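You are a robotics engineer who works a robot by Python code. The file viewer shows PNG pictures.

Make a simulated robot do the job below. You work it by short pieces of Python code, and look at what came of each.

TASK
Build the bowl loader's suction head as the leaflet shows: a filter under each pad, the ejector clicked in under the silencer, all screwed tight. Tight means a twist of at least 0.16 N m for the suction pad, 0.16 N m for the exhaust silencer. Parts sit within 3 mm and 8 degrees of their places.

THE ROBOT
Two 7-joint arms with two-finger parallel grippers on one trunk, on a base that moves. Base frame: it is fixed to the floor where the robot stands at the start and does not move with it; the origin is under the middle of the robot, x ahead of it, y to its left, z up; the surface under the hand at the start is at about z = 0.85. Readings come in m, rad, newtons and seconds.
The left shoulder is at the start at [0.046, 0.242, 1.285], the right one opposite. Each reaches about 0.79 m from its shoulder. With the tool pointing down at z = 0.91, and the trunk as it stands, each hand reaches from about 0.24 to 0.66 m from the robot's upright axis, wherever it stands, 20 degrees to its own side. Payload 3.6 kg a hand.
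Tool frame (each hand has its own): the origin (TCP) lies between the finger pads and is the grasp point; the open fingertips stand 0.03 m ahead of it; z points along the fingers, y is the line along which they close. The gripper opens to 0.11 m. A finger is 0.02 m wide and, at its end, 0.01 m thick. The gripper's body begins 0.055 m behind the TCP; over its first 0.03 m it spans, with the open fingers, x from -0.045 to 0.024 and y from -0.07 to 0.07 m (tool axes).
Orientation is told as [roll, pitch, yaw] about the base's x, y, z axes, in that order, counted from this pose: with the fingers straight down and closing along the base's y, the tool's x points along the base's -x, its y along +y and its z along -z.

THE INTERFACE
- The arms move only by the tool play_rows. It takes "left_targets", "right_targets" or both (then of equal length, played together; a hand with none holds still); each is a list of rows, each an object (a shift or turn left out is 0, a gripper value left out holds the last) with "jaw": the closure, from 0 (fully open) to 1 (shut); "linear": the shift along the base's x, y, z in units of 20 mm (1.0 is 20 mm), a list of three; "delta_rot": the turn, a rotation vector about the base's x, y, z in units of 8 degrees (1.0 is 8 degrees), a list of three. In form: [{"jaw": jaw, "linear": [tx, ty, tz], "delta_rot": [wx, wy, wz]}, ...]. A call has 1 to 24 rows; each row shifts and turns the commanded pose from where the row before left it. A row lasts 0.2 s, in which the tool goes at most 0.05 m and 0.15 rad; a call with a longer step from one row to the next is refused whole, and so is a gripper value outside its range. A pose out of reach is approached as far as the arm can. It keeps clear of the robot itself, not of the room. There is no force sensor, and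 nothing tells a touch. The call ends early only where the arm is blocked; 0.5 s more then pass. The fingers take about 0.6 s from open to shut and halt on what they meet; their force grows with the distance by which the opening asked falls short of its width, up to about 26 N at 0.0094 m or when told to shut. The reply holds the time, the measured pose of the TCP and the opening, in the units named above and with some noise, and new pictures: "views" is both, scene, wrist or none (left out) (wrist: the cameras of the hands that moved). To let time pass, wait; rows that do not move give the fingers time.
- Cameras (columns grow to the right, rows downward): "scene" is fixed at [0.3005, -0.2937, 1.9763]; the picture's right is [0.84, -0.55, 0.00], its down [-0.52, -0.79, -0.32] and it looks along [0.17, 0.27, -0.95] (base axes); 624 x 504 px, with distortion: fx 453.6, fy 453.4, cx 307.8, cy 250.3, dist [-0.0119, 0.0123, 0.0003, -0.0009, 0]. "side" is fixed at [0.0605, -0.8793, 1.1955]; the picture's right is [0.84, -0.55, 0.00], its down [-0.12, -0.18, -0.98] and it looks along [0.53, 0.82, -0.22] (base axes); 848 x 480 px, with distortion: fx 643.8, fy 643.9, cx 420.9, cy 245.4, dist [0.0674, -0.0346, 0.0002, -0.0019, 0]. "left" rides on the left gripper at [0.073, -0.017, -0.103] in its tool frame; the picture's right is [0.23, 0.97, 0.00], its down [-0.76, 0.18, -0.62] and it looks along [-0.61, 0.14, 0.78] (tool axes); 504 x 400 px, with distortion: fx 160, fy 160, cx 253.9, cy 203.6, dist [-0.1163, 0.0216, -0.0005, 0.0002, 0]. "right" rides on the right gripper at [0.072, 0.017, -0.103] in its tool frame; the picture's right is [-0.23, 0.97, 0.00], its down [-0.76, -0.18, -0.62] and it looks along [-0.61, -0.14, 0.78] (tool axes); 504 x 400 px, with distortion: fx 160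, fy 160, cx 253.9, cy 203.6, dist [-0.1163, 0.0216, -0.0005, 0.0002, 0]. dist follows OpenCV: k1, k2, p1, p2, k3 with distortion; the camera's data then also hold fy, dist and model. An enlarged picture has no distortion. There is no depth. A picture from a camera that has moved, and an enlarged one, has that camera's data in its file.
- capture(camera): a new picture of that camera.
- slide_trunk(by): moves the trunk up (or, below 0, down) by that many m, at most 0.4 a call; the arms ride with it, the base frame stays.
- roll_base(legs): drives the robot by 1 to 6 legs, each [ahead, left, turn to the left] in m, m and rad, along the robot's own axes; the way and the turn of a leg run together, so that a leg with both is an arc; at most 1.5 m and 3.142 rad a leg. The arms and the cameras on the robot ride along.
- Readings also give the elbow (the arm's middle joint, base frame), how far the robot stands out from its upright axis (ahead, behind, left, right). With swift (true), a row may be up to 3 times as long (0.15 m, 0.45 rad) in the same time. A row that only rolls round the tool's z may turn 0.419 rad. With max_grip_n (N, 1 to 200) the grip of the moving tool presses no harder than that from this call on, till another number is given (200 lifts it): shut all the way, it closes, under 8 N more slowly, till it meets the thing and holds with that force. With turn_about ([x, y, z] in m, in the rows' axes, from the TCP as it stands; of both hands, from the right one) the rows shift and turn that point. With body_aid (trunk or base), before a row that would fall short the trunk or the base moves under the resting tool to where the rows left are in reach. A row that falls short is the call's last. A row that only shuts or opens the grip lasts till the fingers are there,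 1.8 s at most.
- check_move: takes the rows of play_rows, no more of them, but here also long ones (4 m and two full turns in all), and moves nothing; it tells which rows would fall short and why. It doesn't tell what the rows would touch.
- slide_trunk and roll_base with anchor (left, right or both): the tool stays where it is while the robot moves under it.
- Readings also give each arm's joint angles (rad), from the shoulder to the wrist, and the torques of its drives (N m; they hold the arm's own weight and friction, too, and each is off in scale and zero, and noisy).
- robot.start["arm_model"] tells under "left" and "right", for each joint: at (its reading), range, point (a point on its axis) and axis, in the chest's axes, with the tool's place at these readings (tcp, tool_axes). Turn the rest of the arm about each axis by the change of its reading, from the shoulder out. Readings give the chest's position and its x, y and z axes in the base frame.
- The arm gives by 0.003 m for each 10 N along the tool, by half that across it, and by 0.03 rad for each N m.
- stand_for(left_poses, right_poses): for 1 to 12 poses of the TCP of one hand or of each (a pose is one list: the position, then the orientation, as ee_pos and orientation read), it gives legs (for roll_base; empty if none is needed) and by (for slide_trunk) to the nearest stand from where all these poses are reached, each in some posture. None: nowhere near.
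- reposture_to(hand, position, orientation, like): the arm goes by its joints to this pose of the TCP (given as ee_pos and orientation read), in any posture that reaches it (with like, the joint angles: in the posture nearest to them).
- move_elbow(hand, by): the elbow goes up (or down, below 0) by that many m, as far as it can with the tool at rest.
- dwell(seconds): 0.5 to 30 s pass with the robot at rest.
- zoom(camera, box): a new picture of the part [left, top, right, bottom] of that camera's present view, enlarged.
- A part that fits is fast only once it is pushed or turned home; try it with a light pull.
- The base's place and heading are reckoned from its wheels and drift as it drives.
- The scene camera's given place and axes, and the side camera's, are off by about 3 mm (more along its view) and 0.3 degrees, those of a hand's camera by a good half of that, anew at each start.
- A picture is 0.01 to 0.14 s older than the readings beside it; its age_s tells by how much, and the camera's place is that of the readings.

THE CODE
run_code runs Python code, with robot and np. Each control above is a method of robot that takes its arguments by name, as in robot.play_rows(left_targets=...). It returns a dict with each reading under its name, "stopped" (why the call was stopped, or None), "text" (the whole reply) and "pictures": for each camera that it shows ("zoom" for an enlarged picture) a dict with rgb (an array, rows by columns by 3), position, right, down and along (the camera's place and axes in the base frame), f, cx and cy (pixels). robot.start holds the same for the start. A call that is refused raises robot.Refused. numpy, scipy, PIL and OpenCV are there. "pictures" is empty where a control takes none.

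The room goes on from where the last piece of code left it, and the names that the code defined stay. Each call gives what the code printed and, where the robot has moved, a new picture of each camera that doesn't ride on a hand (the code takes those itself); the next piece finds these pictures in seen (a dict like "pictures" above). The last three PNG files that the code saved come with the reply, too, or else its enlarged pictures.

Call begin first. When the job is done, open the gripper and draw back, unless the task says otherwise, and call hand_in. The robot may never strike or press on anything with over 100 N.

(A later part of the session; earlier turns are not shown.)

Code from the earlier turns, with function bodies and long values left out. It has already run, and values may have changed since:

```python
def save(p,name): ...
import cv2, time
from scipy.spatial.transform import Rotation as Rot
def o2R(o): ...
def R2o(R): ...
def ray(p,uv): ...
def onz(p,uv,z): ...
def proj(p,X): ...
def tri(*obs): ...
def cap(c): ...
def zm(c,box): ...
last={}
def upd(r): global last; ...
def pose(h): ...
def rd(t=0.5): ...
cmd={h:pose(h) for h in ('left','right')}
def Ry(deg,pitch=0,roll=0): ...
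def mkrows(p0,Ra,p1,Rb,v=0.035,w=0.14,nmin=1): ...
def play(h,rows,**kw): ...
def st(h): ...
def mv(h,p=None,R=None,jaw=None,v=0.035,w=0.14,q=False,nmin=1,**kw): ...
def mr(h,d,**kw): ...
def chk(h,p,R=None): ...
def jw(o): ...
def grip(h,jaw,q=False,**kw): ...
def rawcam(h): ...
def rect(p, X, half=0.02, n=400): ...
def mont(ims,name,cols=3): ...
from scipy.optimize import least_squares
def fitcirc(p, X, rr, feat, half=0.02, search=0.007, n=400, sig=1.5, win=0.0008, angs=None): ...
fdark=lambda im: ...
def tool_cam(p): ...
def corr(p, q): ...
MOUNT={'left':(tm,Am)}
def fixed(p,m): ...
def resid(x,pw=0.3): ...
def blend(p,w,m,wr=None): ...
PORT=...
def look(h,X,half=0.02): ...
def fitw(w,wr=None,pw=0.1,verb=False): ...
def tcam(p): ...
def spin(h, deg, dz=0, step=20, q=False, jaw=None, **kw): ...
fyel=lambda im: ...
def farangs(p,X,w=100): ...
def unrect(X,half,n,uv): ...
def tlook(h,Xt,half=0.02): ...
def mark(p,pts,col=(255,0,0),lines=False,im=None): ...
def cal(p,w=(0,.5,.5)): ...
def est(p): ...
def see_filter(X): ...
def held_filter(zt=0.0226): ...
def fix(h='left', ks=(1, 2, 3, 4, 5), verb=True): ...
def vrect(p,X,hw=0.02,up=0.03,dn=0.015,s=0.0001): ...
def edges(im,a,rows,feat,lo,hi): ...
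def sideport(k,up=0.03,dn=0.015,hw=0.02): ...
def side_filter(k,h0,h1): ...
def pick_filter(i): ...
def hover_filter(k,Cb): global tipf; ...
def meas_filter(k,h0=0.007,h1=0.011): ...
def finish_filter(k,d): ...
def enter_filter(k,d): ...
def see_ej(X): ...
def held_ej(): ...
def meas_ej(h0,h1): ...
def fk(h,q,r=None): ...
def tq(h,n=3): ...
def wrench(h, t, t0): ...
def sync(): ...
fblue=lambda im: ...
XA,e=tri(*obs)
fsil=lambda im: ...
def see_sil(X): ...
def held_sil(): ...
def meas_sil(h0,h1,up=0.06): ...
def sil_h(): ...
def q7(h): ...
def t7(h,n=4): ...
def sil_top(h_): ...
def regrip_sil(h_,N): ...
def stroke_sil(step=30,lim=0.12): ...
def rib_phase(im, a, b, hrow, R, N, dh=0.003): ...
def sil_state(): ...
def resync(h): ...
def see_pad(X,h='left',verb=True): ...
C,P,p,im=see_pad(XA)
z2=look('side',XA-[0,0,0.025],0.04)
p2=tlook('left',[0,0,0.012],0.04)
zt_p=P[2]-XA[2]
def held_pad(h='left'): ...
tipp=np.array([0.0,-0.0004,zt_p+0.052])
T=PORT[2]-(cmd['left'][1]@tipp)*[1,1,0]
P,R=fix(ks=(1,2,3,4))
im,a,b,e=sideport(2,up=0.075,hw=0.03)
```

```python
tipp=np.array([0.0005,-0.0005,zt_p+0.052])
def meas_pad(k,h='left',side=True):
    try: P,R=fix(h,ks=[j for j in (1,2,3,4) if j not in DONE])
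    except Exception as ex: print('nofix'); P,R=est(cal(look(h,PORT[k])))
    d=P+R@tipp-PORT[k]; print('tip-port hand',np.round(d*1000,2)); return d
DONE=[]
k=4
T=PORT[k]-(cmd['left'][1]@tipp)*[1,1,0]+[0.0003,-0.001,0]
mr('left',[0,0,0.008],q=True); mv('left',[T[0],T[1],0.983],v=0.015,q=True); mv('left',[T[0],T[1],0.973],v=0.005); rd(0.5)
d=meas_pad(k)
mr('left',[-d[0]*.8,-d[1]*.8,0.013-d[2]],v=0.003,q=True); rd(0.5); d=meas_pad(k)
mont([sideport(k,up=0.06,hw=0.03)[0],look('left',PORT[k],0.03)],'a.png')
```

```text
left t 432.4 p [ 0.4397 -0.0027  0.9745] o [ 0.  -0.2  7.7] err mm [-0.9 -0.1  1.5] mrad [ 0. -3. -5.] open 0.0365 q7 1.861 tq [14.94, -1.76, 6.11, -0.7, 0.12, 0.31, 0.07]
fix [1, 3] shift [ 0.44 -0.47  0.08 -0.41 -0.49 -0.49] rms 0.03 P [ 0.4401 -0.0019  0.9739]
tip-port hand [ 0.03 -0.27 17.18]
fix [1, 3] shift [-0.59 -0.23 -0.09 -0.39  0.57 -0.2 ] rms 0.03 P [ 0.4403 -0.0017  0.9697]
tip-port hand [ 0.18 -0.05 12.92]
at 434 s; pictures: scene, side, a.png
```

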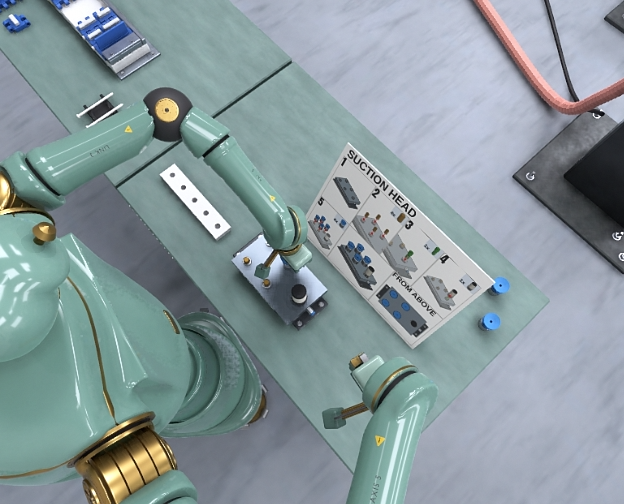

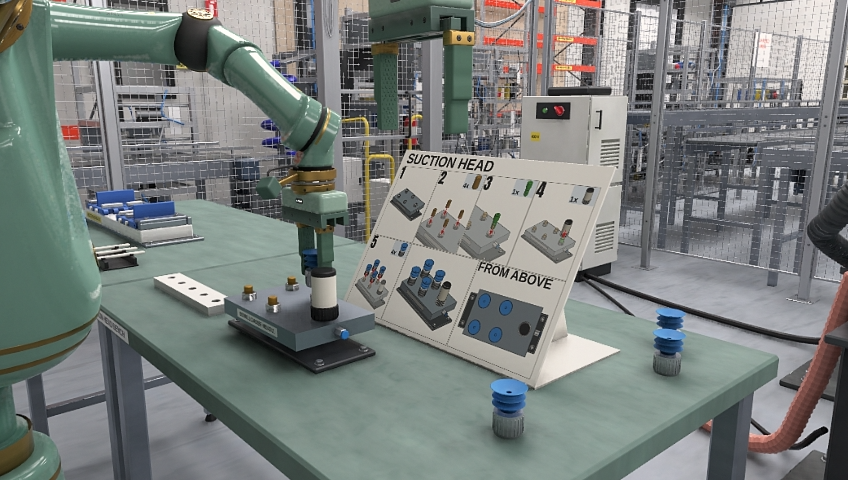

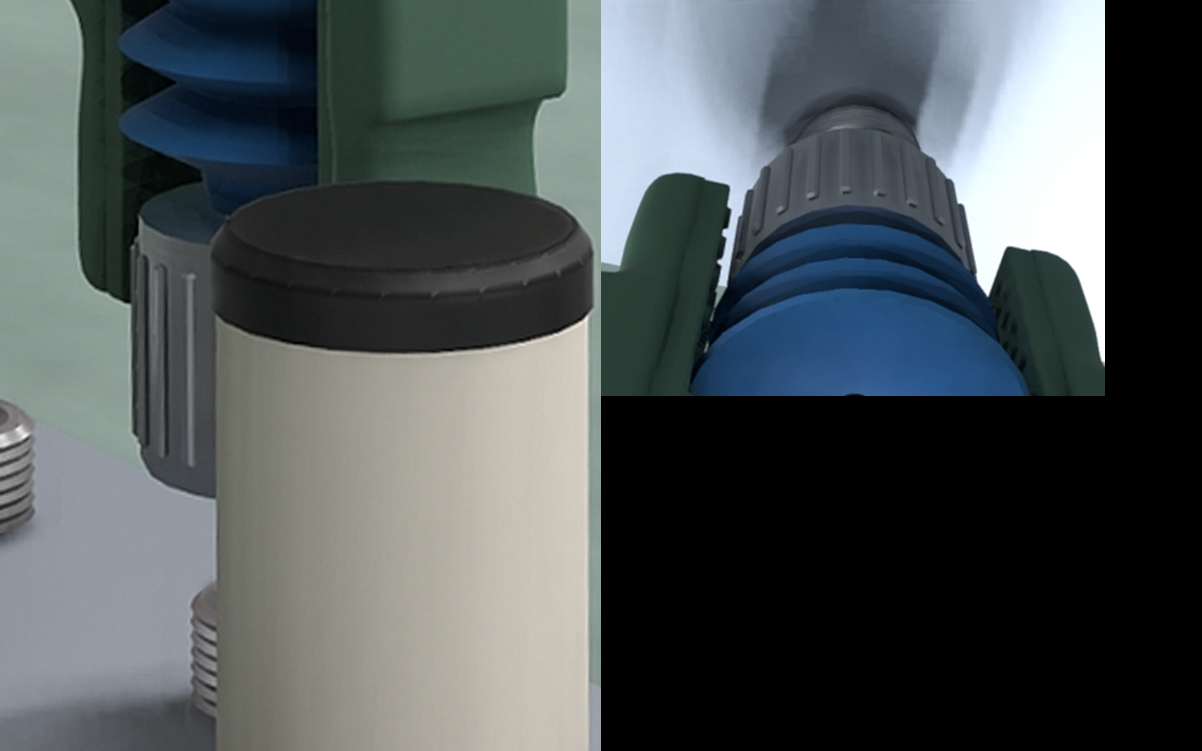

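```python
def pad_h(k):
    im,a,b,e=sideport(k,up=0.055,hw=0.03); f=im.astype(float); m=(f[...,2]-f[...,0]>25)&(f[...,2]>1.5*f[...,0])&(f[...,2]>1.15*f[...,1])
    out=[]
    for sg in (-1,1):
        cols=np.where(abs(a-sg*0.0168)<0.0003)[0]; v=m[:,cols].mean(1); i=np.where(v>0.5)[0]
        if len(i)==0: out.append(None); continue
        j=i[-1]
        while j-1 in i: j-=1
        out.append(round(float(b[j]+b[i[-1]])*500-34.0,2) if i[-1]-j<60 else None)
    return out,im
print(pad_h(k)[0])
mr('left',[0,0,0.002-d[2]],v=0.002,q=True); t0=tq('left'); d=meas_pad(k); print(pad_h(k)[0])
def bear(k,h='left',n=9):
    ims=[]
    for i in range(n):
        mr(h,[0,0,-0.0015],v=0.0008,q=True); t=tq(h,2); w=wrench(h,t,t0); h_,im=pad_h(k); ims.append(im)
        print('cmd z',round(cmd[h][0][2],4),'p',pose(h)[0],'W',np.round(w,2),'h',h_)
        if w[2]<-3: break
    return ims
mr('left',[-d[0]*.5,-d[1]*.5,0],q=True)
ims=bear(k); held_pad(); mont(ims[-2:],'a.png')
```

```text
[13.6, None]
fix [1] shift [-0.35 -0.15 -0.06 -0.25  0.38  0.25] rms 0.0 P [ 0.44   -0.0017  0.9587]
tip-port hand [-0.06 -0.1   1.92]
[2.25, None]
cmd z 0.9564 p [ 0.4384 -0.0008  0.9567] W [-0.06 -0.15 -0.11  0.02  0.01 -0.02] h [0.55, None]
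cmd z 0.9549 p [ 0.4409 -0.0019  0.9553] W [ 0.05 -0.24 -0.07  0.04  0.01 -0.01] h [-0.65, None]
cmd z 0.9534 p [ 0.4398 -0.0027  0.9553] W [-0.11 -0.75 -0.97  0.06  0.05 -0.01] h [-1.6, None]
cmd z 0.9519 p [ 0.4403 -0.0029  0.9536] W [ 0.   -1.14 -0.15  0.03 -0.01 -0.  ] h [-3.25, None]
cmd z 0.9504 p [ 0.4401 -0.0008  0.9509] W [ 0.67 -0.61  0.55 -0.1  -0.07  0.  ] h [-5.0, None]
cmd z 0.9489 p [ 0.4401 -0.0007  0.9508] W [-1.    0.17 -3.62 -0.03 -0.13  0.03] h [-5.05, None]
held rim [  0.5432  -0.5453 -10.4542] 19.8 hole [ 1.0347 -0.5405 -4.9542] 2.91
at 448 s; pictures: scene, side, a.png
```

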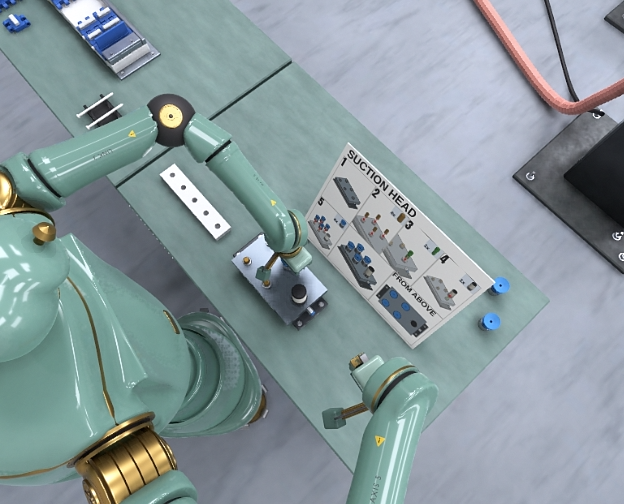

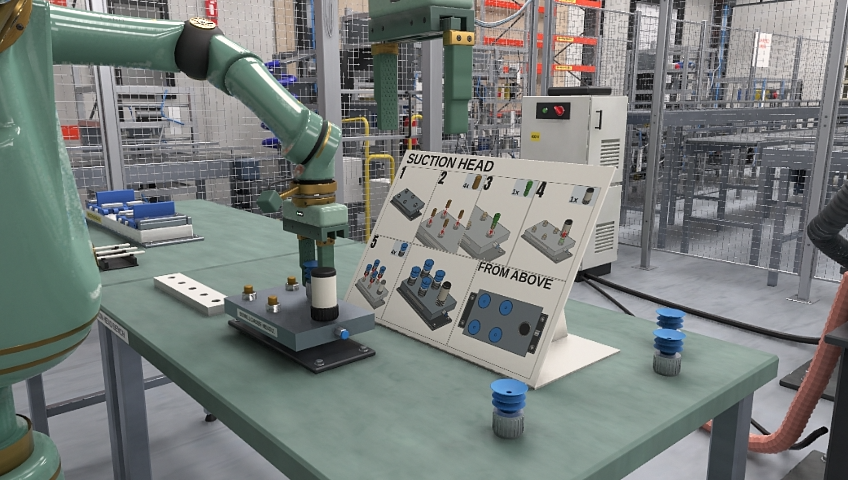

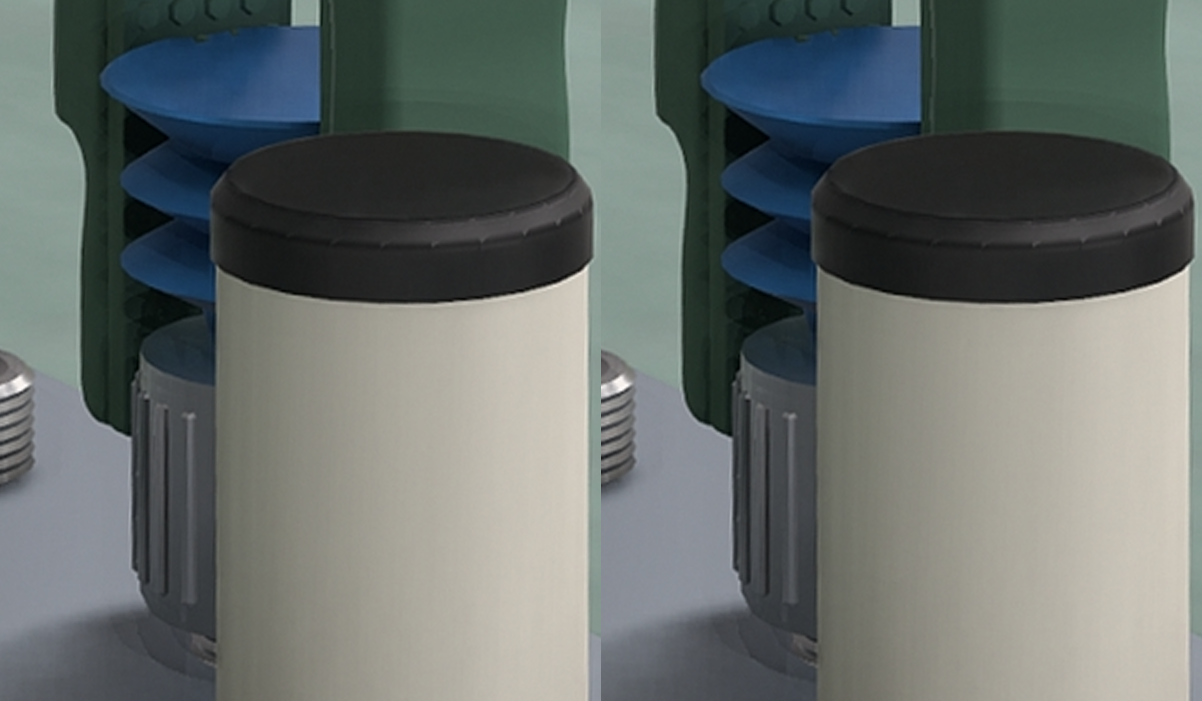

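```python
T70={'left':0.02}; SG={'left':1,'right':-1}
def twist(h,n=1): return -SG[h]*(t7(h,n)-T70[h])
def stroke_pad(k,h='left',step=20,lim=0.09,every=3):
    i=0; hit=False; log=[]
    while SG[h]*q7(h)-np.radians(step)>-2.75:
        spin(h,-step,dz=-0.0015*step/360,step=10,q=True); t=twist(h); i+=1
        log.append(round(float(t.mean()),2))
        if i%every==0: print('q7',q7(h),'twist',log[-every:],'h',pad_h(k)[0])
        if t.mean()>lim: hit=True; print('twist up',t,'q7',q7(h)); break
    print('turned',i*step); return hit
hit=stroke_pad(k); st('left'); held_pad(); h_,im=pad_h(k); print(h_); save({'rgb':im},'a.png')
```

```text
q7 0.86 twist [0.04, 0.01, 0.05] h [None, 12.95]
q7 -0.175 twist [0.02, 0.04, -0.0] h [-4.05, 12.6]
q7 -1.19 twist [0.03, -0.01, 0.01] h [-5.8, None]
q7 -2.218 twist [0.02, 0.04, 0.02] h [None, 12.1]
turned 260
left t 464.0 p [ 0.4386 -0.0018  0.9494] o [  0.3   0.1 107.8] err mm [-2.   0.6  1.6] mrad [-3.  4. -4.] open 0.0365 q7 -2.562 tq [16.48, -3.77, 7.64, 1.49, -0.17, 0.26, 0.01]
held rim [  0.3579  -0.4937 -10.4542] 19.71 hole [ 0.9762 -0.493  -4.9542] 2.94
[None, None]
at 464 s; pictures: scene, side, a.png
```

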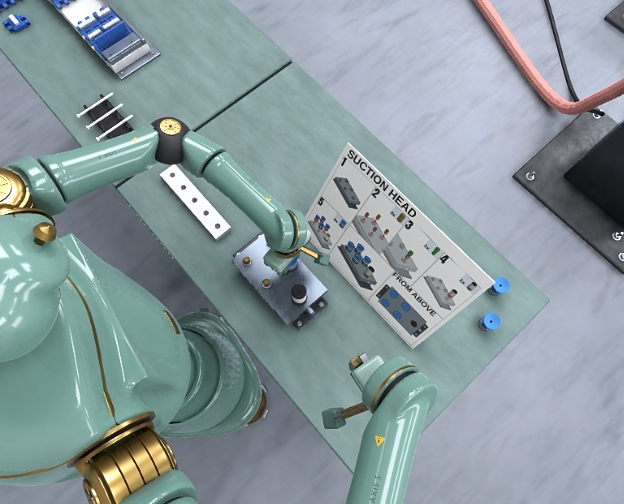

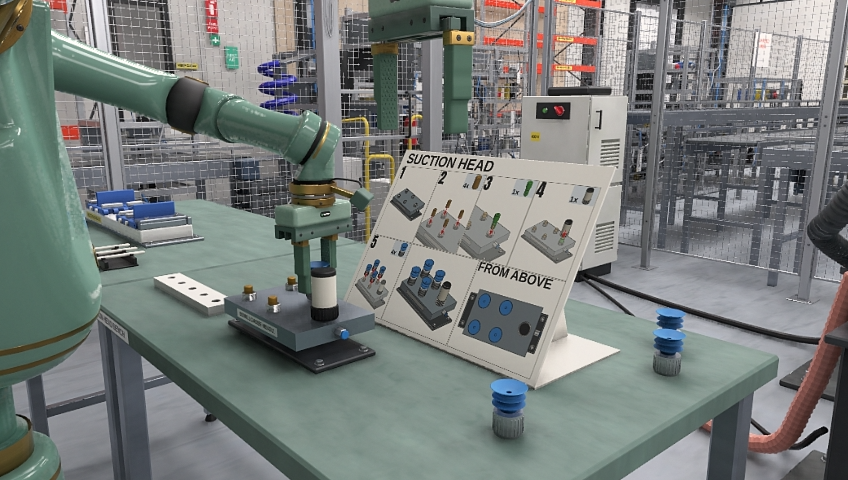

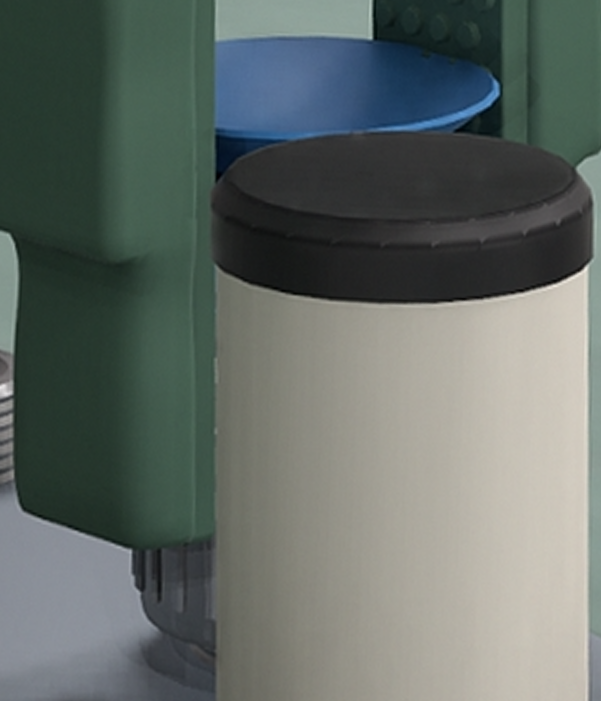

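```python
YB={'left':-0.0005}
def regrip_pad(k,sunk,h='left',N=20):
    grip(h,jw(0.052),q=True)
    spin(h,np.degrees(2.7-SG[h]*q7(h)),q=True); rd(0.5)
    X=PORT[k]+[0,0,0.052-0.0055-sunk]
    for it in range(3):
        C,P,p,im=see_pad(X,h,verb=False); d=C-P-cmd[h][1]@[0.0003,YB[h],0]; print('regrip off',np.round(d*1000,2))
        assert np.linalg.norm(d[:2])<0.004
        if np.linalg.norm(d[:2])<0.0008: break
        mr(h,[d[0]*.6,d[1]*.6,0],q=True); rd(0.5)
    grip(h,1.0,max_grip_n=N,q=True); print('open',last[h+'_opening'],'h',pad_h(k)[0])
sunk=0.0011
for s_ in range(3):
    regrip_pad(k,sunk); hit=stroke_pad(k,every=5); sunk+=0.00125
    if hit: break
h_,im=pad_h(k); print(h_); save({'rgb':im},'a.png')
```

```text
regrip off [-0.06  0.25  9.9 ]
open 0.0367 h [-6.85, None]
q7 0.866 twist [0.03, 0.04, -0.03, 0.03, 0.03] h [None, 11.6]
q7 -0.826 twist [0.03, 0.03, 0.03, 0.06, 0.02] h [-7.2, None]
q7 -2.541 twist [-0.0, 0.07, 0.01, 0.05, -0.01] h [None, None]
turned 300
regrip off [1.03 0.8  8.35]
regrip off [-0.11 -0.    9.09]
open 0.0367 h [-8.15, None]
q7 0.871 twist [0.0, -0.0, 0.01, 0.07, 0.03] h [None, 10.5]
q7 -0.829 twist [0.03, 0.04, 0.01, -0.02, -0.03] h [-8.35, None]
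q7 -2.532 twist [0.04, -0.02, 0.02, 0.03, -0.03] h [None, 9.9]
turned 300
regrip off [-0.88  0.16  7.05]
regrip off [-0.83  0.08  7.05]
regrip off [ 0.52 -0.26  8.07]
open 0.0364 h [-9.4, None]
q7 0.88 twist [0.0, 0.03, 0.04, -0.02, 0.03] h [None, 9.85]
q7 -0.819 twist [0.03, 0.03, 0.04, 0.04, 0.14] h [-9.6, None]
twist up [0.14 0.14] q7 -0.819
turned 200
[-9.55, None]
at 533 s; pictures: scene, side, a.png
```

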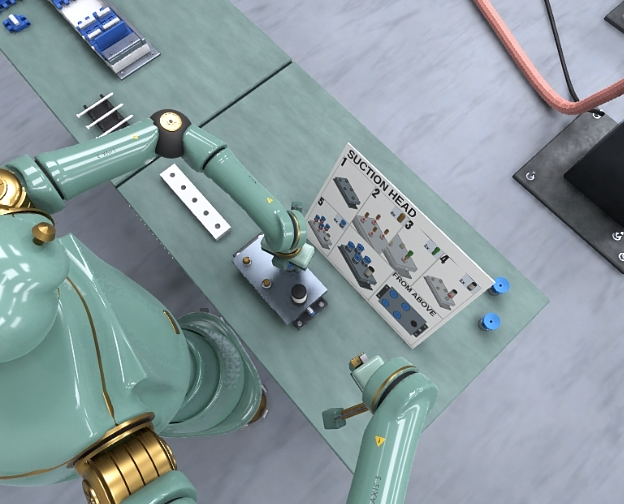

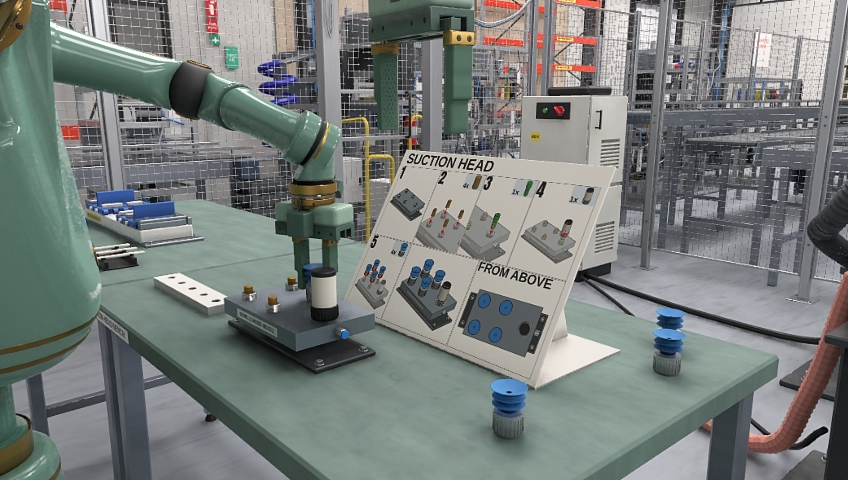

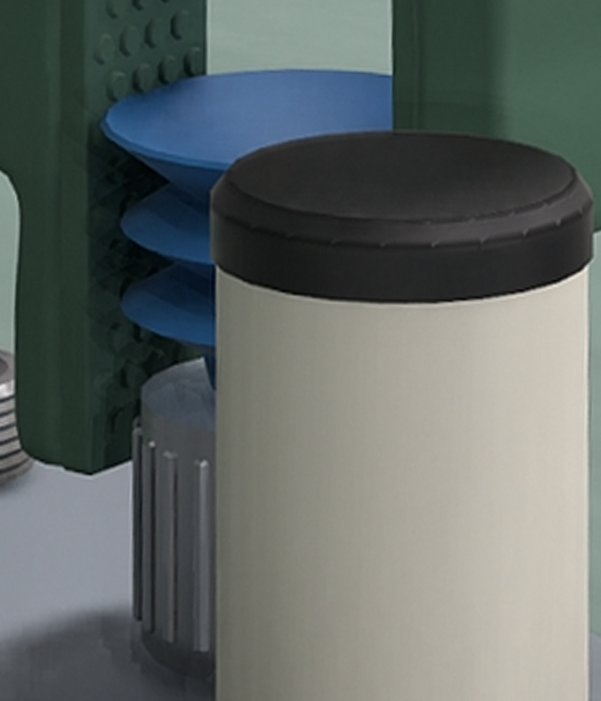

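```python
def tighten(k,h='left',goal=0.30,n=12,N=24):
    grip(h,1.0,max_grip_n=N,q=True)
    for i in range(n):
        if SG[h]*q7(h)<-2.85: print('wrist at its end'); return False
        spin(h,-3,step=1.5,q=True); t=twist(h,2); print('q7',q7(h),'twist',t,round(t.mean(),3))
        if t.mean()>goal: return True
    return False
ok=tighten(k); print(ok); h_,im=pad_h(k); print(h_); save({'rgb':im},'a.png')
```

```text
q7 -0.871 twist [0.16 0.16 0.19] 0.17
q7 -0.918 twist [0.22 0.17 0.19] 0.193
q7 -0.969 twist [0.25 0.22 0.23] 0.233
q7 -1.023 twist [0.28 0.26 0.27] 0.27
q7 -1.07 twist [0.31 0.29 0.27] 0.29
q7 -1.124 twist [0.33 0.3  0.33] 0.32
True
[-9.5, None]
at 544 s; pictures: scene, side, a.png
```

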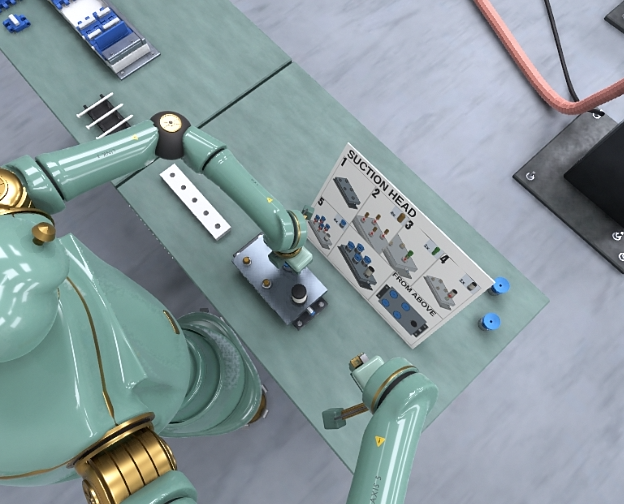

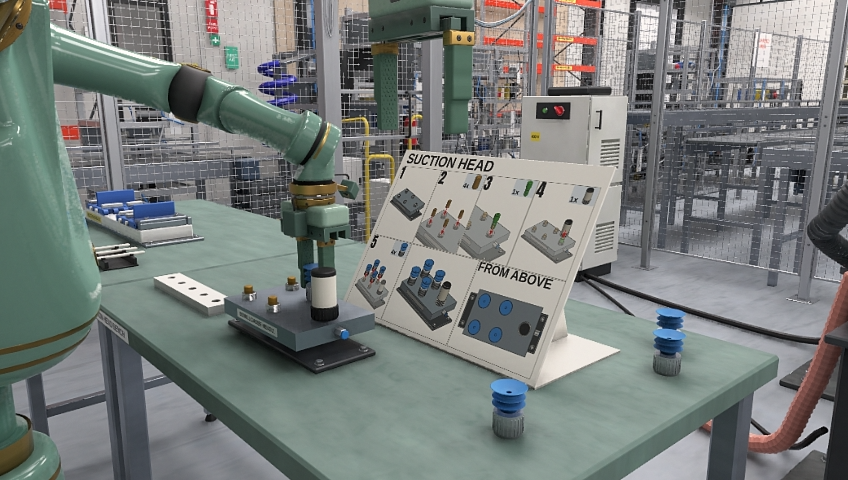

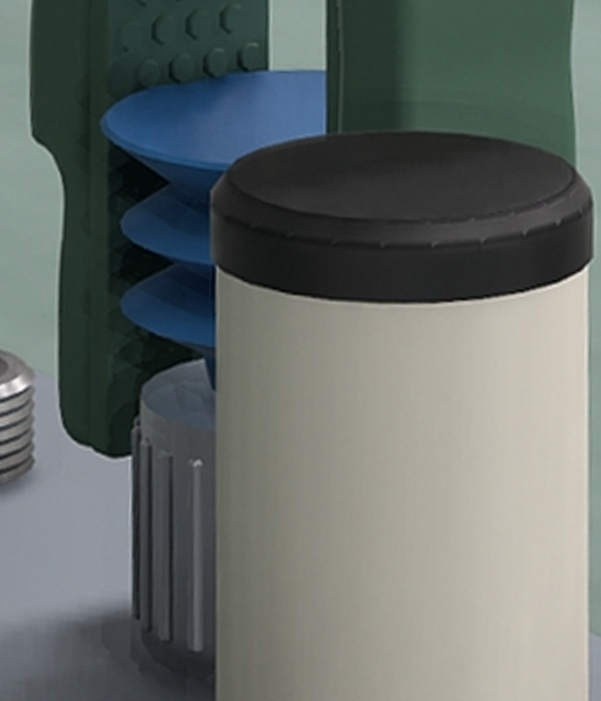

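```python
def leave(h):
    grip(h,jw(0.052),q=True); print('free t7',t7(h,2)); mr(h,[0,0,0.075],v=0.012,q=True); resync(h)
leave('left'); DONE=[4]
spin('left',np.degrees(1.85-q7('left')),q=True); mv('left',None,Ry(8),jaw=0.0)
fhole=lambda im:im[...,2]
HZ=PORT[4][2]+0.052-0.010-0.0063; XH=np.r_[PORT[4][:2],HZ]; XT=np.r_[PORT[5][:2],0.9743]
oh=[];os_=[];ims=[]
for p,y in [([0.42,-0.02,1.03],8),([0.45,-0.03,1.03],-60),([0.40,-0.02,1.03],-130),([0.44,-0.01,1.04],30)]:
    mv('left',p,Ry(y),q=True); rd(0.5)
    ph=cal(look('left',XH,0.022)); ps=cal(look('left',XT,0.022))
    C,r,res,im=fitcirc(ph,XH,(0.0024,0.0033),fhole,half=0.01,search=0.004,win=0.0004); print('hole',C,r,res); oh.append((ph,proj(ph,C)[0])); ims.append(im)
    C,r,res,im=fitcirc(ps,XT,(0.0148,0.0162),fsil,half=0.025,search=0.003); print('top',C,r,res); os_.append((ps,proj(ps,C)[0])); ims.append(im)
print(tri(*oh),tri(*os_)); mont(ims,'a.png',cols=4)
```

```text
free t7 [-0.02  0.06  0.04]
left t 550.6 p [ 0.4401 -0.0008  1.0261] o [0.2 0.  8. ] err mm [0.  0.9 1.5] mrad [ 3.  0. -1.] open 0.1095 q7 1.782 tq [15.32, -0.72, 5.85, -2.16, 0.17, 0.18, -0.03]
hole [ 0.4403 -0.0023  0.9509] 0.0029218800999174575 9.731508675763578e-06
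top [ 0.4143 -0.0849  0.9743] 0.015459853685047327 5.1990552037330496e-05
hole [ 0.4394 -0.0011  0.9509] 0.0029358614836334524 1.5420844331699258e-05
top [ 0.4139 -0.0831  0.9743] 0.01530325363877097 6.260347338115757e-05
hole [ 0.4402 -0.0024  0.9509] 0.0029364670699972488 9.622917178412749e-06
top [ 0.4146 -0.0845  0.9743] 0.015397780597454861 5.388460629902703e-05
hole [ 0.4399 -0.0028  0.9509] 0.0029273442691355274 9.970149153030939e-06
top [ 0.4144 -0.0853  0.9743] 0.01546489669992348 4.432622819945031e-05
(array([ 0.4402, -0.0021,  0.9499]), [0.5, 0.98, 0.48, 0.4]) (array([ 0.4145, -0.0852,  0.9726]), [0.42, 0.96, 0.44, 0.35])
at 562 s; pictures: scene, side, a.png
```

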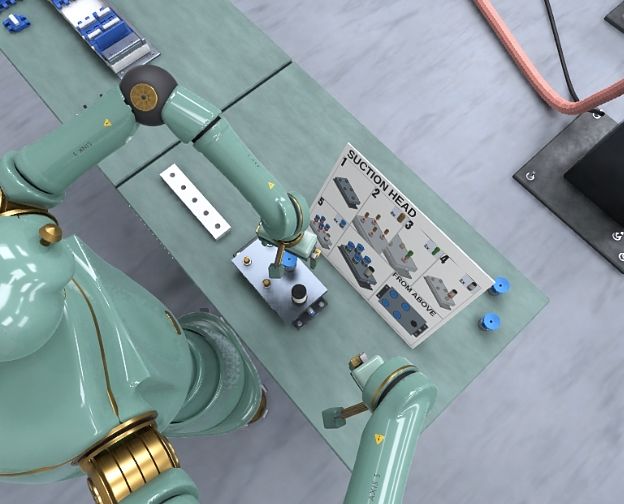

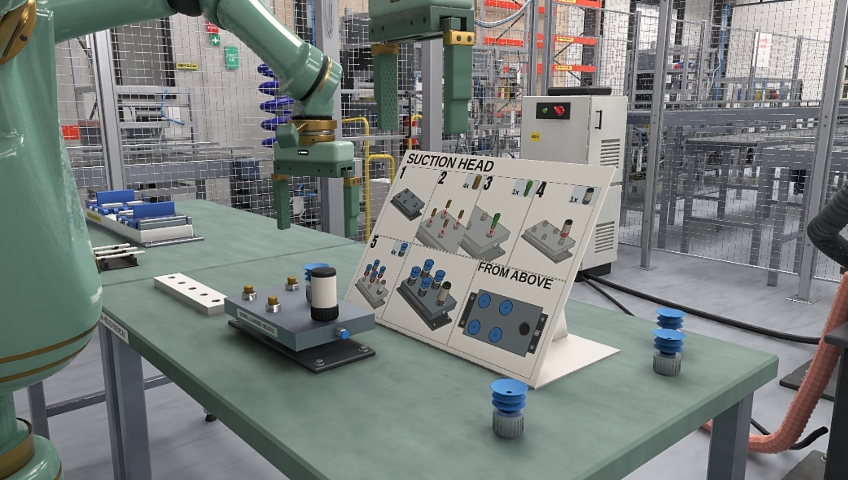

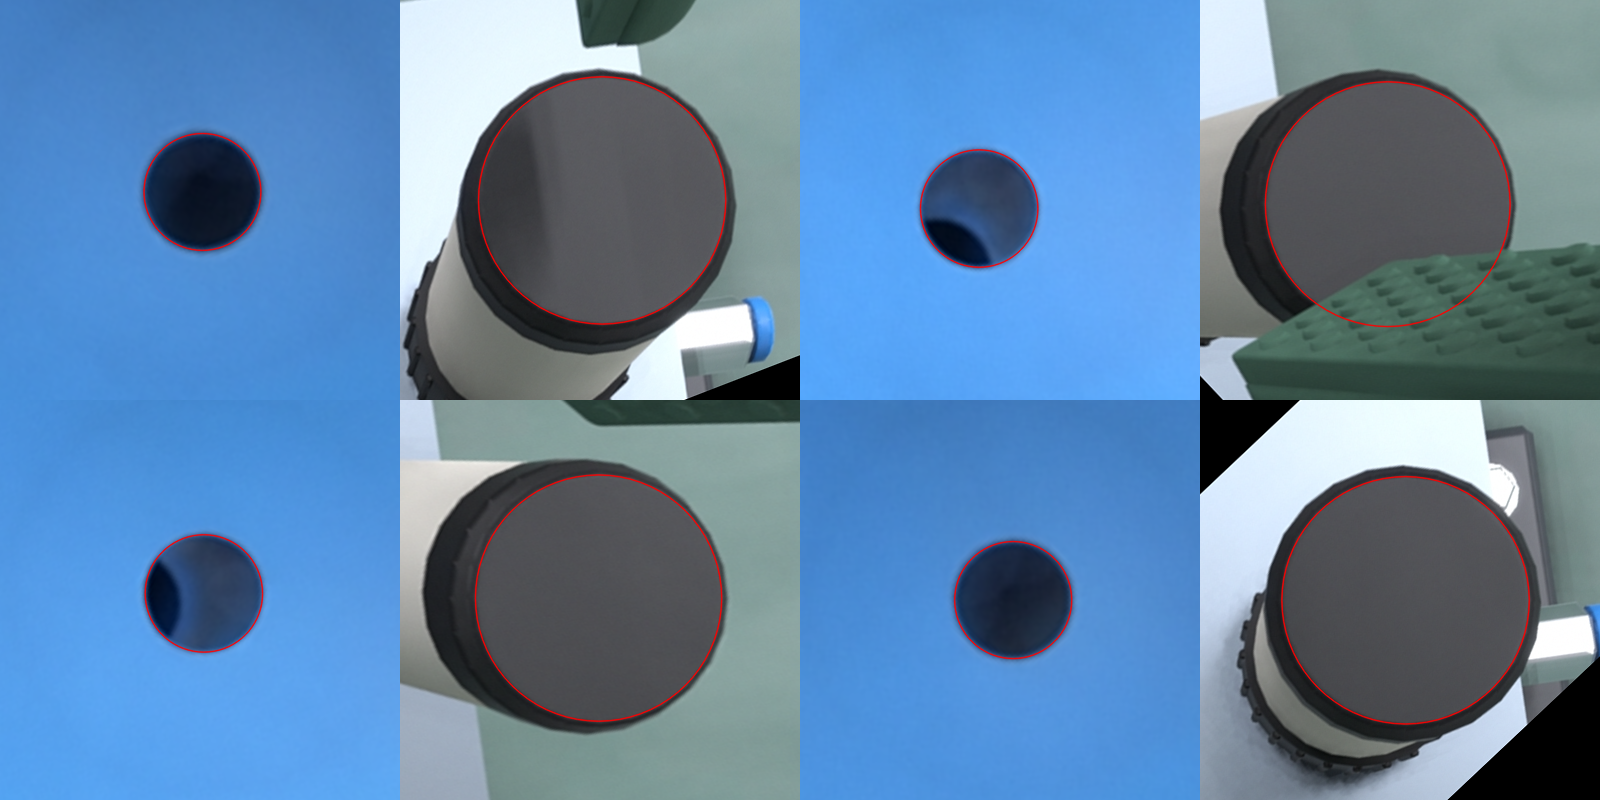

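```python
mv('left',[0.44,0.05,1.10],Ry(8),q=True); mv('left',[0.38,0.36,1.12],Ry(0))
resync('right'); cmd['right']=(cmd['right'][0],Ry(0))
spin('right',-30); mv('right',[0.41,-0.05,1.10],Ry(-30))
LM={'p1':(PORT[1],(0.0076,0.0084),lambda im:im.mean(2),0.02),'p2':(PORT[2],(0.0076,0.0084),lambda im:im.mean(2),0.02),'p3':(PORT[3],(0.0076,0.0084),lambda im:im.mean(2),0.02),
    'h4':(np.r_[PORT[4][:2],0.9503],(0.0026,0.0033),fhole,0.01),'s':(np.r_[PORT[5][:2],0.9738],(0.0148,0.0162),fsil,0.025)}
VR=[]
for p,R in [([0.41,-0.02,1.025],Ry(-30)),([0.41,0.0,1.10],Ry(-30)),([0.41,0.0,1.04],Ry(-30,-18,0)),([0.41,0.0,1.04],Ry(-30,0,18)),([0.42,0.0,1.025],Ry(-80)),([0.40,0.0,1.025],Ry(-130)),([0.40,0.0,1.09],Ry(-130)),([0.39,0.0,1.025],Ry(-180)),([0.39,0.0,1.04],Ry(-180,15,0)),([0.40,0.01,1.025],Ry(-225)),([0.40,0.02,1.025],Ry(-270)),([0.40,0.0,1.09],Ry(-270))]:
    mv('right',p,R); rd(0.6)
    VR.append({k:look('right',LM[k][0],0.024) for k in LM})
mont([rect(v[k],LM[k][0],n=130,half=0.022) for k in LM for v in VR],'c.png',cols=len(VR))
```

```text
left t 565.8 p [0.3783 0.3614 1.1202] o [ 0.1  0.1 -0.3] err mm [-1.7  1.4  0.2] mrad [ 1.  2. -5.] open 0.1095 q7 1.299 tq [8.25, -7.39, 6.87, -0.98, 0.1, 0.26, -0.01]
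right t 567.1 p [ 0.3992 -0.3489  1.201 ] o [ -0.3  -0.2 -30.4] err mm [-0.1  1.1  1.2] mrad [-7.  0. -6.] open 0.1098 q7 -2.51 tq [7.56, -6.26, 8.08, -3.74, 0.03, -0.09, 0.02]
right t 569.7 p [ 0.4109 -0.0491  1.1007] o [ -0.2  -0.  -30.1] err mm [0.9 0.9 0.7] mrad [-3.  2. -1.] open 0.1098 q7 -1.648 tq [10.45, 1.71, 9.62, -3.03, -0.17, -0.01, 0.04]
right t 570.9 p [ 0.4097 -0.0178  1.0259] o [ -0.2  -0.  -30.1] err mm [-0.3  2.2  0.9] mrad [-3.  2. -1.] open 0.1098 q7 -1.541 tq [11.61, 2.19, 8.83, -1.59, -0.14, -0.02, 0.06]
right t 572.5 p [ 0.4103 -0.0001  1.1015] o [ -0.2  -0.1 -30.1] err mm [ 0.3 -0.1  1.5] mrad [-4.  0. -1.] open 0.1098 q7 -1.621 tq [11.51, 1.77, 8.99, -3.14, 0.01, 0.1, 0.11]
right t 574.1 p [0.4113 0.0001 1.0416] o [ -0.1 -18.2 -30.3] err mm [1.3 0.1 1.6] mrad [-2. -2. -6.] open 0.1098 q7 -1.283 tq [11.19, 3.05, 7.84, -2.87, -0.3, 0.13, -0.02]
right t 575.9 p [0.4115 0.0004 1.0412] o [ 18.2   0.  -29.9] err mm [1.5 0.4 1.2] mrad [ 2. -1.  2.] open 0.1098 q7 -1.295 tq [10.69, 1.48, 9.13, -1.63, -0.17, -0.18, 0.02]
right t 578.2 p [ 0.4205 -0.0001  1.025 ] o [ -0.2   0.1 -80. ] err mm [ 0.5 -0.1  0. ] mrad [ 0.  3. -1.] open 0.1098 q7 -0.73 tq [11.35, 1.27, 9.71, -1.97, 0.04, 0.04, 0.0]
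right t 580.6 p [0.3991 0.0012 1.0259] o [   0.2   -0.4 -130.2] err mm [-0.9  1.2  0.9] mrad [-7.  2. -3.] open 0.1098 q7 0.187 tq [10.96, 2.02, 9.24, -1.17, 0.08, 0.0, 0.04]
right t 581.9 p [0.3972 0.0014 1.0914] o [   0.2   -0.3 -130.1] err mm [-2.8  1.4  1.4] mrad [-6.  1. -1.] open 0.1098 q7 0.138 tq [11.49, 1.27, 8.87, -2.75, 0.08, 0.13, 0.07]
right t 584.4 p [0.3899 0.0017 1.0266] o [  0.1   0.1 179.7] err mm [-0.1  1.7  1.6] mrad [-2. -1. -6.] open 0.1098 q7 1.054 tq [10.54, 1.82, 9.46, -0.51, -0.03, -0.01, -0.06]
right t 585.8 p [ 0.3909 -0.0003  1.0406] o [  0.   14.7 179.9] err mm [ 0.9 -0.3  0.6] mrad [ 0.  5. -2.] open 0.1098 q7 1.272 tq [10.36, 0.94, 8.68, -1.06, -0.19, 0.09, -0.06]
right t 587.9 p [0.3997 0.0116 1.026 ] o [  0.1  -0.2 134.7] err mm [-0.3  1.6  1. ] mrad [ 2.  4. -5.] open 0.1098 q7 1.738 tq [10.76, -0.07, 8.61, -0.39, 0.02, 0.06, 0.04]
right t 590.1 p [0.4005 0.0214 1.0249] o [ 0.2 -0.1 89.7] err mm [ 0.5  1.4 -0.1] mrad [ 2.  4. -6.] open 0.1098 q7 2.445 tq [10.97, -0.12, 9.29, 0.3, -0.1, 0.12, 0.05]
right t 591.5 p [ 0.4    -0.0005  1.0926] o [ 0.1 -0.2 89.8] err mm [ 0.  -0.5  2.6] mrad [ 3.  2. -3.] open 0.1098 q7 2.391 tq [11.39, 0.74, 9.33, -1.13, 0.08, 0.13, -0.07]
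at 592 s; pictures: scene, side, c.png
```

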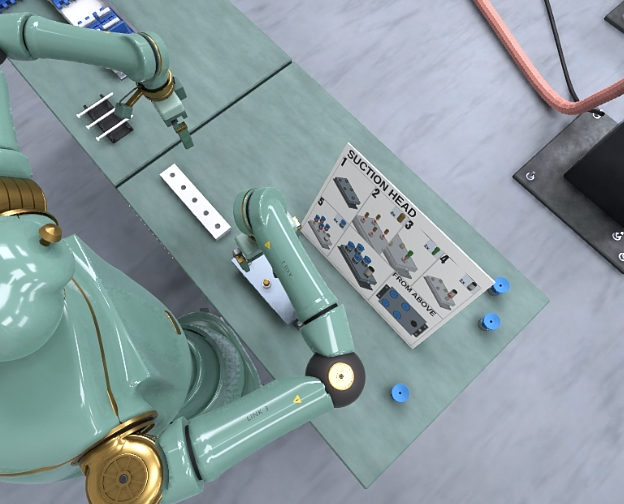

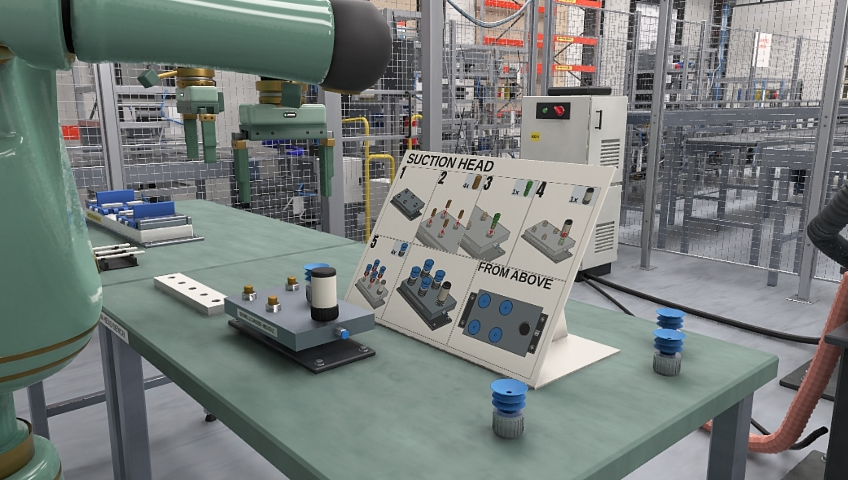

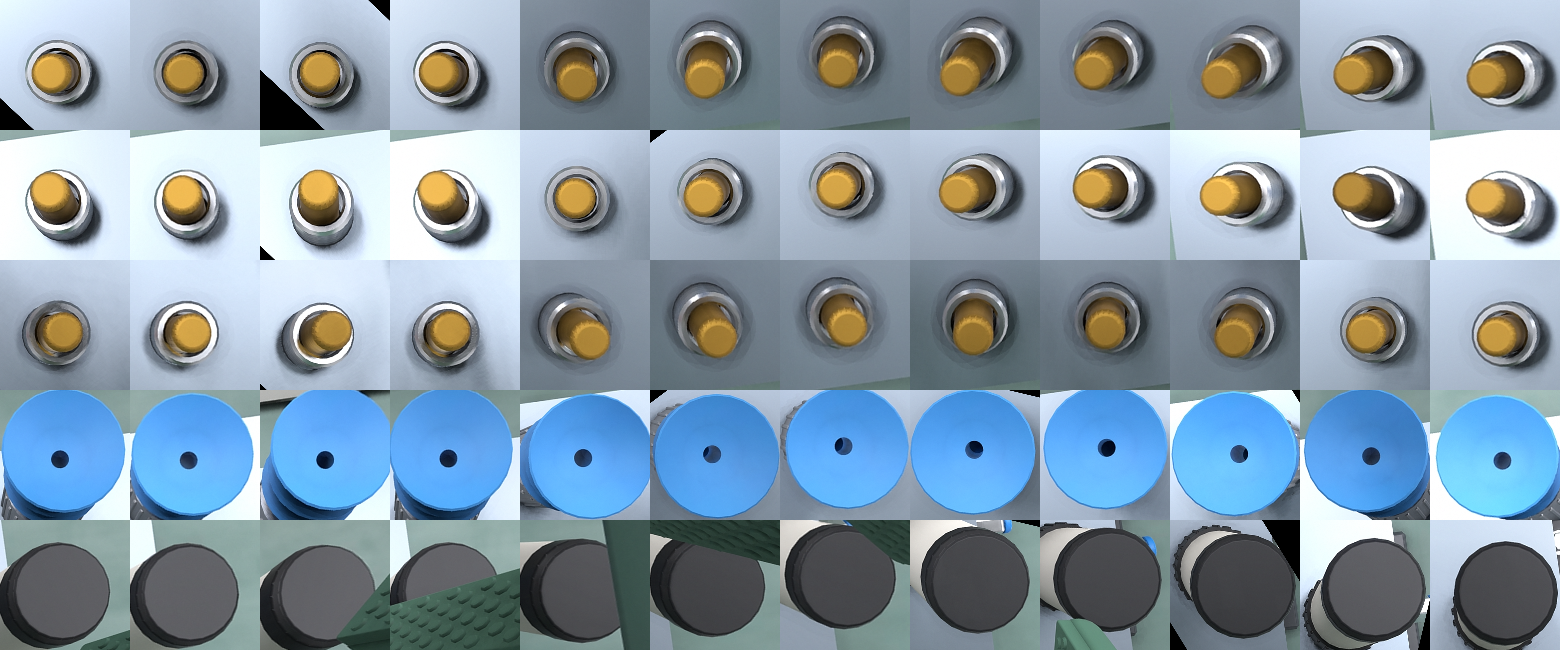

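```python
MOUNT['right']=(np.mean([tool_cam(v['s'])[0] for v in VR],0),Rot.from_matrix([tool_cam(v['s'])[1] for v in VR]).mean().as_matrix())
for j in (1,2,3): LM['f%d'%j]=(np.r_[PORT[j][:2],0.9245],(0.006,0.0068),fyel,0.015)
def detect(p,key,search=0.004):
    X,rr,f,half=LM[key]
    C,r,res,im=fitcirc(p,X,rr,f,half=half,search=search,win=0.0005 if key[0]!='h' else 0.0004,angs=farangs(p,X,88) if key[0]=='f' else None)
    return C,r,res,im,(res<(0.00007 if key=='s' else 0.000045) and rr[0]<r<rr[1] and np.linalg.norm(C-X)<search+0.001)
OBR=[];ims=[]
for j,v in enumerate(VR):
    for key in LM:
        p=v[key if key[0]!='f' else 'p'+key[1]]; C,r,res,im,ok=detect(p,key)
        if ok: OBR.append((key,blend(p,(0,.5,.5),MOUNT['right']),proj(p,C)[0],j)); ims.append(cv2.resize(im,(130,130),interpolation=cv2.INTER_AREA))
mont(ims,'c.png',cols=12)
def LX(x,key):
    if key[0]=='p': return LM[key][0]
    if key[0]=='f': j=int(key[1])-1; return np.r_[x[6+2*j:8+2*j],x[12]]
    return np.r_[LM[key][0][:2],x[13] if key=='h4' else x[14]]
def resid(x):
    out=[]
    for key,p,uv,j in OBR:
        X=LX(x,key); out+=list((onz(corr(p,x[:6]),uv,X[2])-X)[:2]*1000)
    return np.array(out+list(x[:3]/0.002*0.2)+list(x[3:6]/0.003*0.2))
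o=least_squares(resid,np.r_[np.zeros(6),PORT[1][:2],PORT[2][:2],PORT[3][:2],0.9245,0.9503,0.9738],x_scale=0.001,loss='soft_l1',f_scale=0.5)
print(o.x[:6]*1000,o.x[6:],np.std(o.fun[:-6]))
for j in range(len(VR)): print(j,[(key,np.round(e,1).tolist()) for (key,p,uv,jj),e in zip(OBR,o.fun[:-6].reshape(-1,2)) if jj==j])
```

```text
[-2.0962  0.7126  3.2574  6.9785 -4.0957 -0.2293] [ 0.3554  0.0621  0.4286  0.0724  0.3659 -0.012   0.9243  0.9506  0.974 ] 0.5518568488011311
0 [('p1', [-0.2, 1.1]), ('p2', [-0.8, 0.8]), ('h4', [-0.6, 1.2]), ('s', [-0.8, 1.7]), ('f1', [0.1, 0.9]), ('f2', [-0.3, 0.9]), ('f3', [-0.0, 1.3])]
1 [('p1', [-0.6, -0.4]), ('p2', [-0.9, -0.6]), ('p3', [-0.9, -0.2]), ('h4', [-0.8, -0.3]), ('s', [-1.2, -0.2]), ('f1', [-0.3, -0.4]), ('f2', [-0.5, -0.5]), ('f3', [-0.4, -0.2])]
2 [('p1', [0.0, -0.2]), ('p2', [-0.2, -0.4]), ('p3', [-0.2, -0.1]), ('h4', [0.2, -0.6]), ('s', [-0.5, -0.5]), ('f1', [0.3, -0.2]), ('f2', [0.2, -0.3]), ('f3', [0.2, -0.1])]
3 [('p1', [0.0, 1.0]), ('p2', [-0.2, 0.6]), ('p3', [-0.2, 0.9]), ('h4', [0.2, 0.8]), ('f1', [0.3, 0.7]), ('f2', [0.2, 0.6]), ('f3', [0.3, 0.8])]
4 [('p2', [-0.9, -0.3]), ('h4', [-0.8, -0.3]), ('s', [-1.0, -0.3]), ('f1', [-0.1, -0.1]), ('f2', [-0.3, -0.1]), ('f3', [-0.3, -0.1])]
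5 [('p2', [-0.9, 0.2]), ('h4', [-1.1, 0.2]), ('s', [-1.2, 0.4]), ('f1', [-0.1, 0.4]), ('f2', [-0.1, 0.2]), ('f3', [-0.4, 0.4])]
6 [('p1', [-0.4, -0.5]), ('p2', [-0.5, -0.5]), ('h4', [-0.2, -0.6]), ('s', [-0.3, -0.6]), ('f1', [0.1, -0.6]), ('f2', [0.3, -0.4]), ('f3', [0.3, -0.6])]
7 [('p2', [0.1, 0.6]), ('p3', [-0.2, 0.7]), ('h4', [-0.0, 0.5]), ('s', [-0.1, 0.6]), ('f1', [0.6, 0.7]), ('f2', [0.9, 0.4]), ('f3', [0.7, 0.5])]
8 [('p1', [-0.3, -0.1]), ('p2', [-0.3, -0.2]), ('h4', [-0.2, -0.4]), ('s', [-0.3, -0.5]), ('f1', [0.2, -0.4]), ('f2', [0.5, -0.3]), ('f3', [0.3, -0.5])]
9 [('p1', [-1.0, 0.9]), ('p2', [-0.9, 0.9]), ('p3', [-1.0, 0.5]), ('h4', [-0.9, 0.4]), ('s', [-1.3, -0.0]), ('f1', [-0.5, 0.5]), ('f2', [-0.2, 0.7]), ('f3', [-0.3, 0.2])]
10 [('p1', [-0.5, -0.1]), ('h4', [-0.8, 0.0]), ('s', [-1.4, 0.2]), ('f1', [-0.1, -0.4]), ('f2', [-0.2, -0.3]), ('f3', [-0.1, -0.2])]
11 [('p1', [-0.7, 0.1]), ('p3', [-0.7, -0.1]), ('h4', [-0.6, -0.0]), ('s', [-1.0, -0.3]), ('f1', [-0.4, -0.2]), ('f2', [-0.1, -0.2]), ('f3', [-0.2, -0.5])]
at 592 s; pictures: c.png
```

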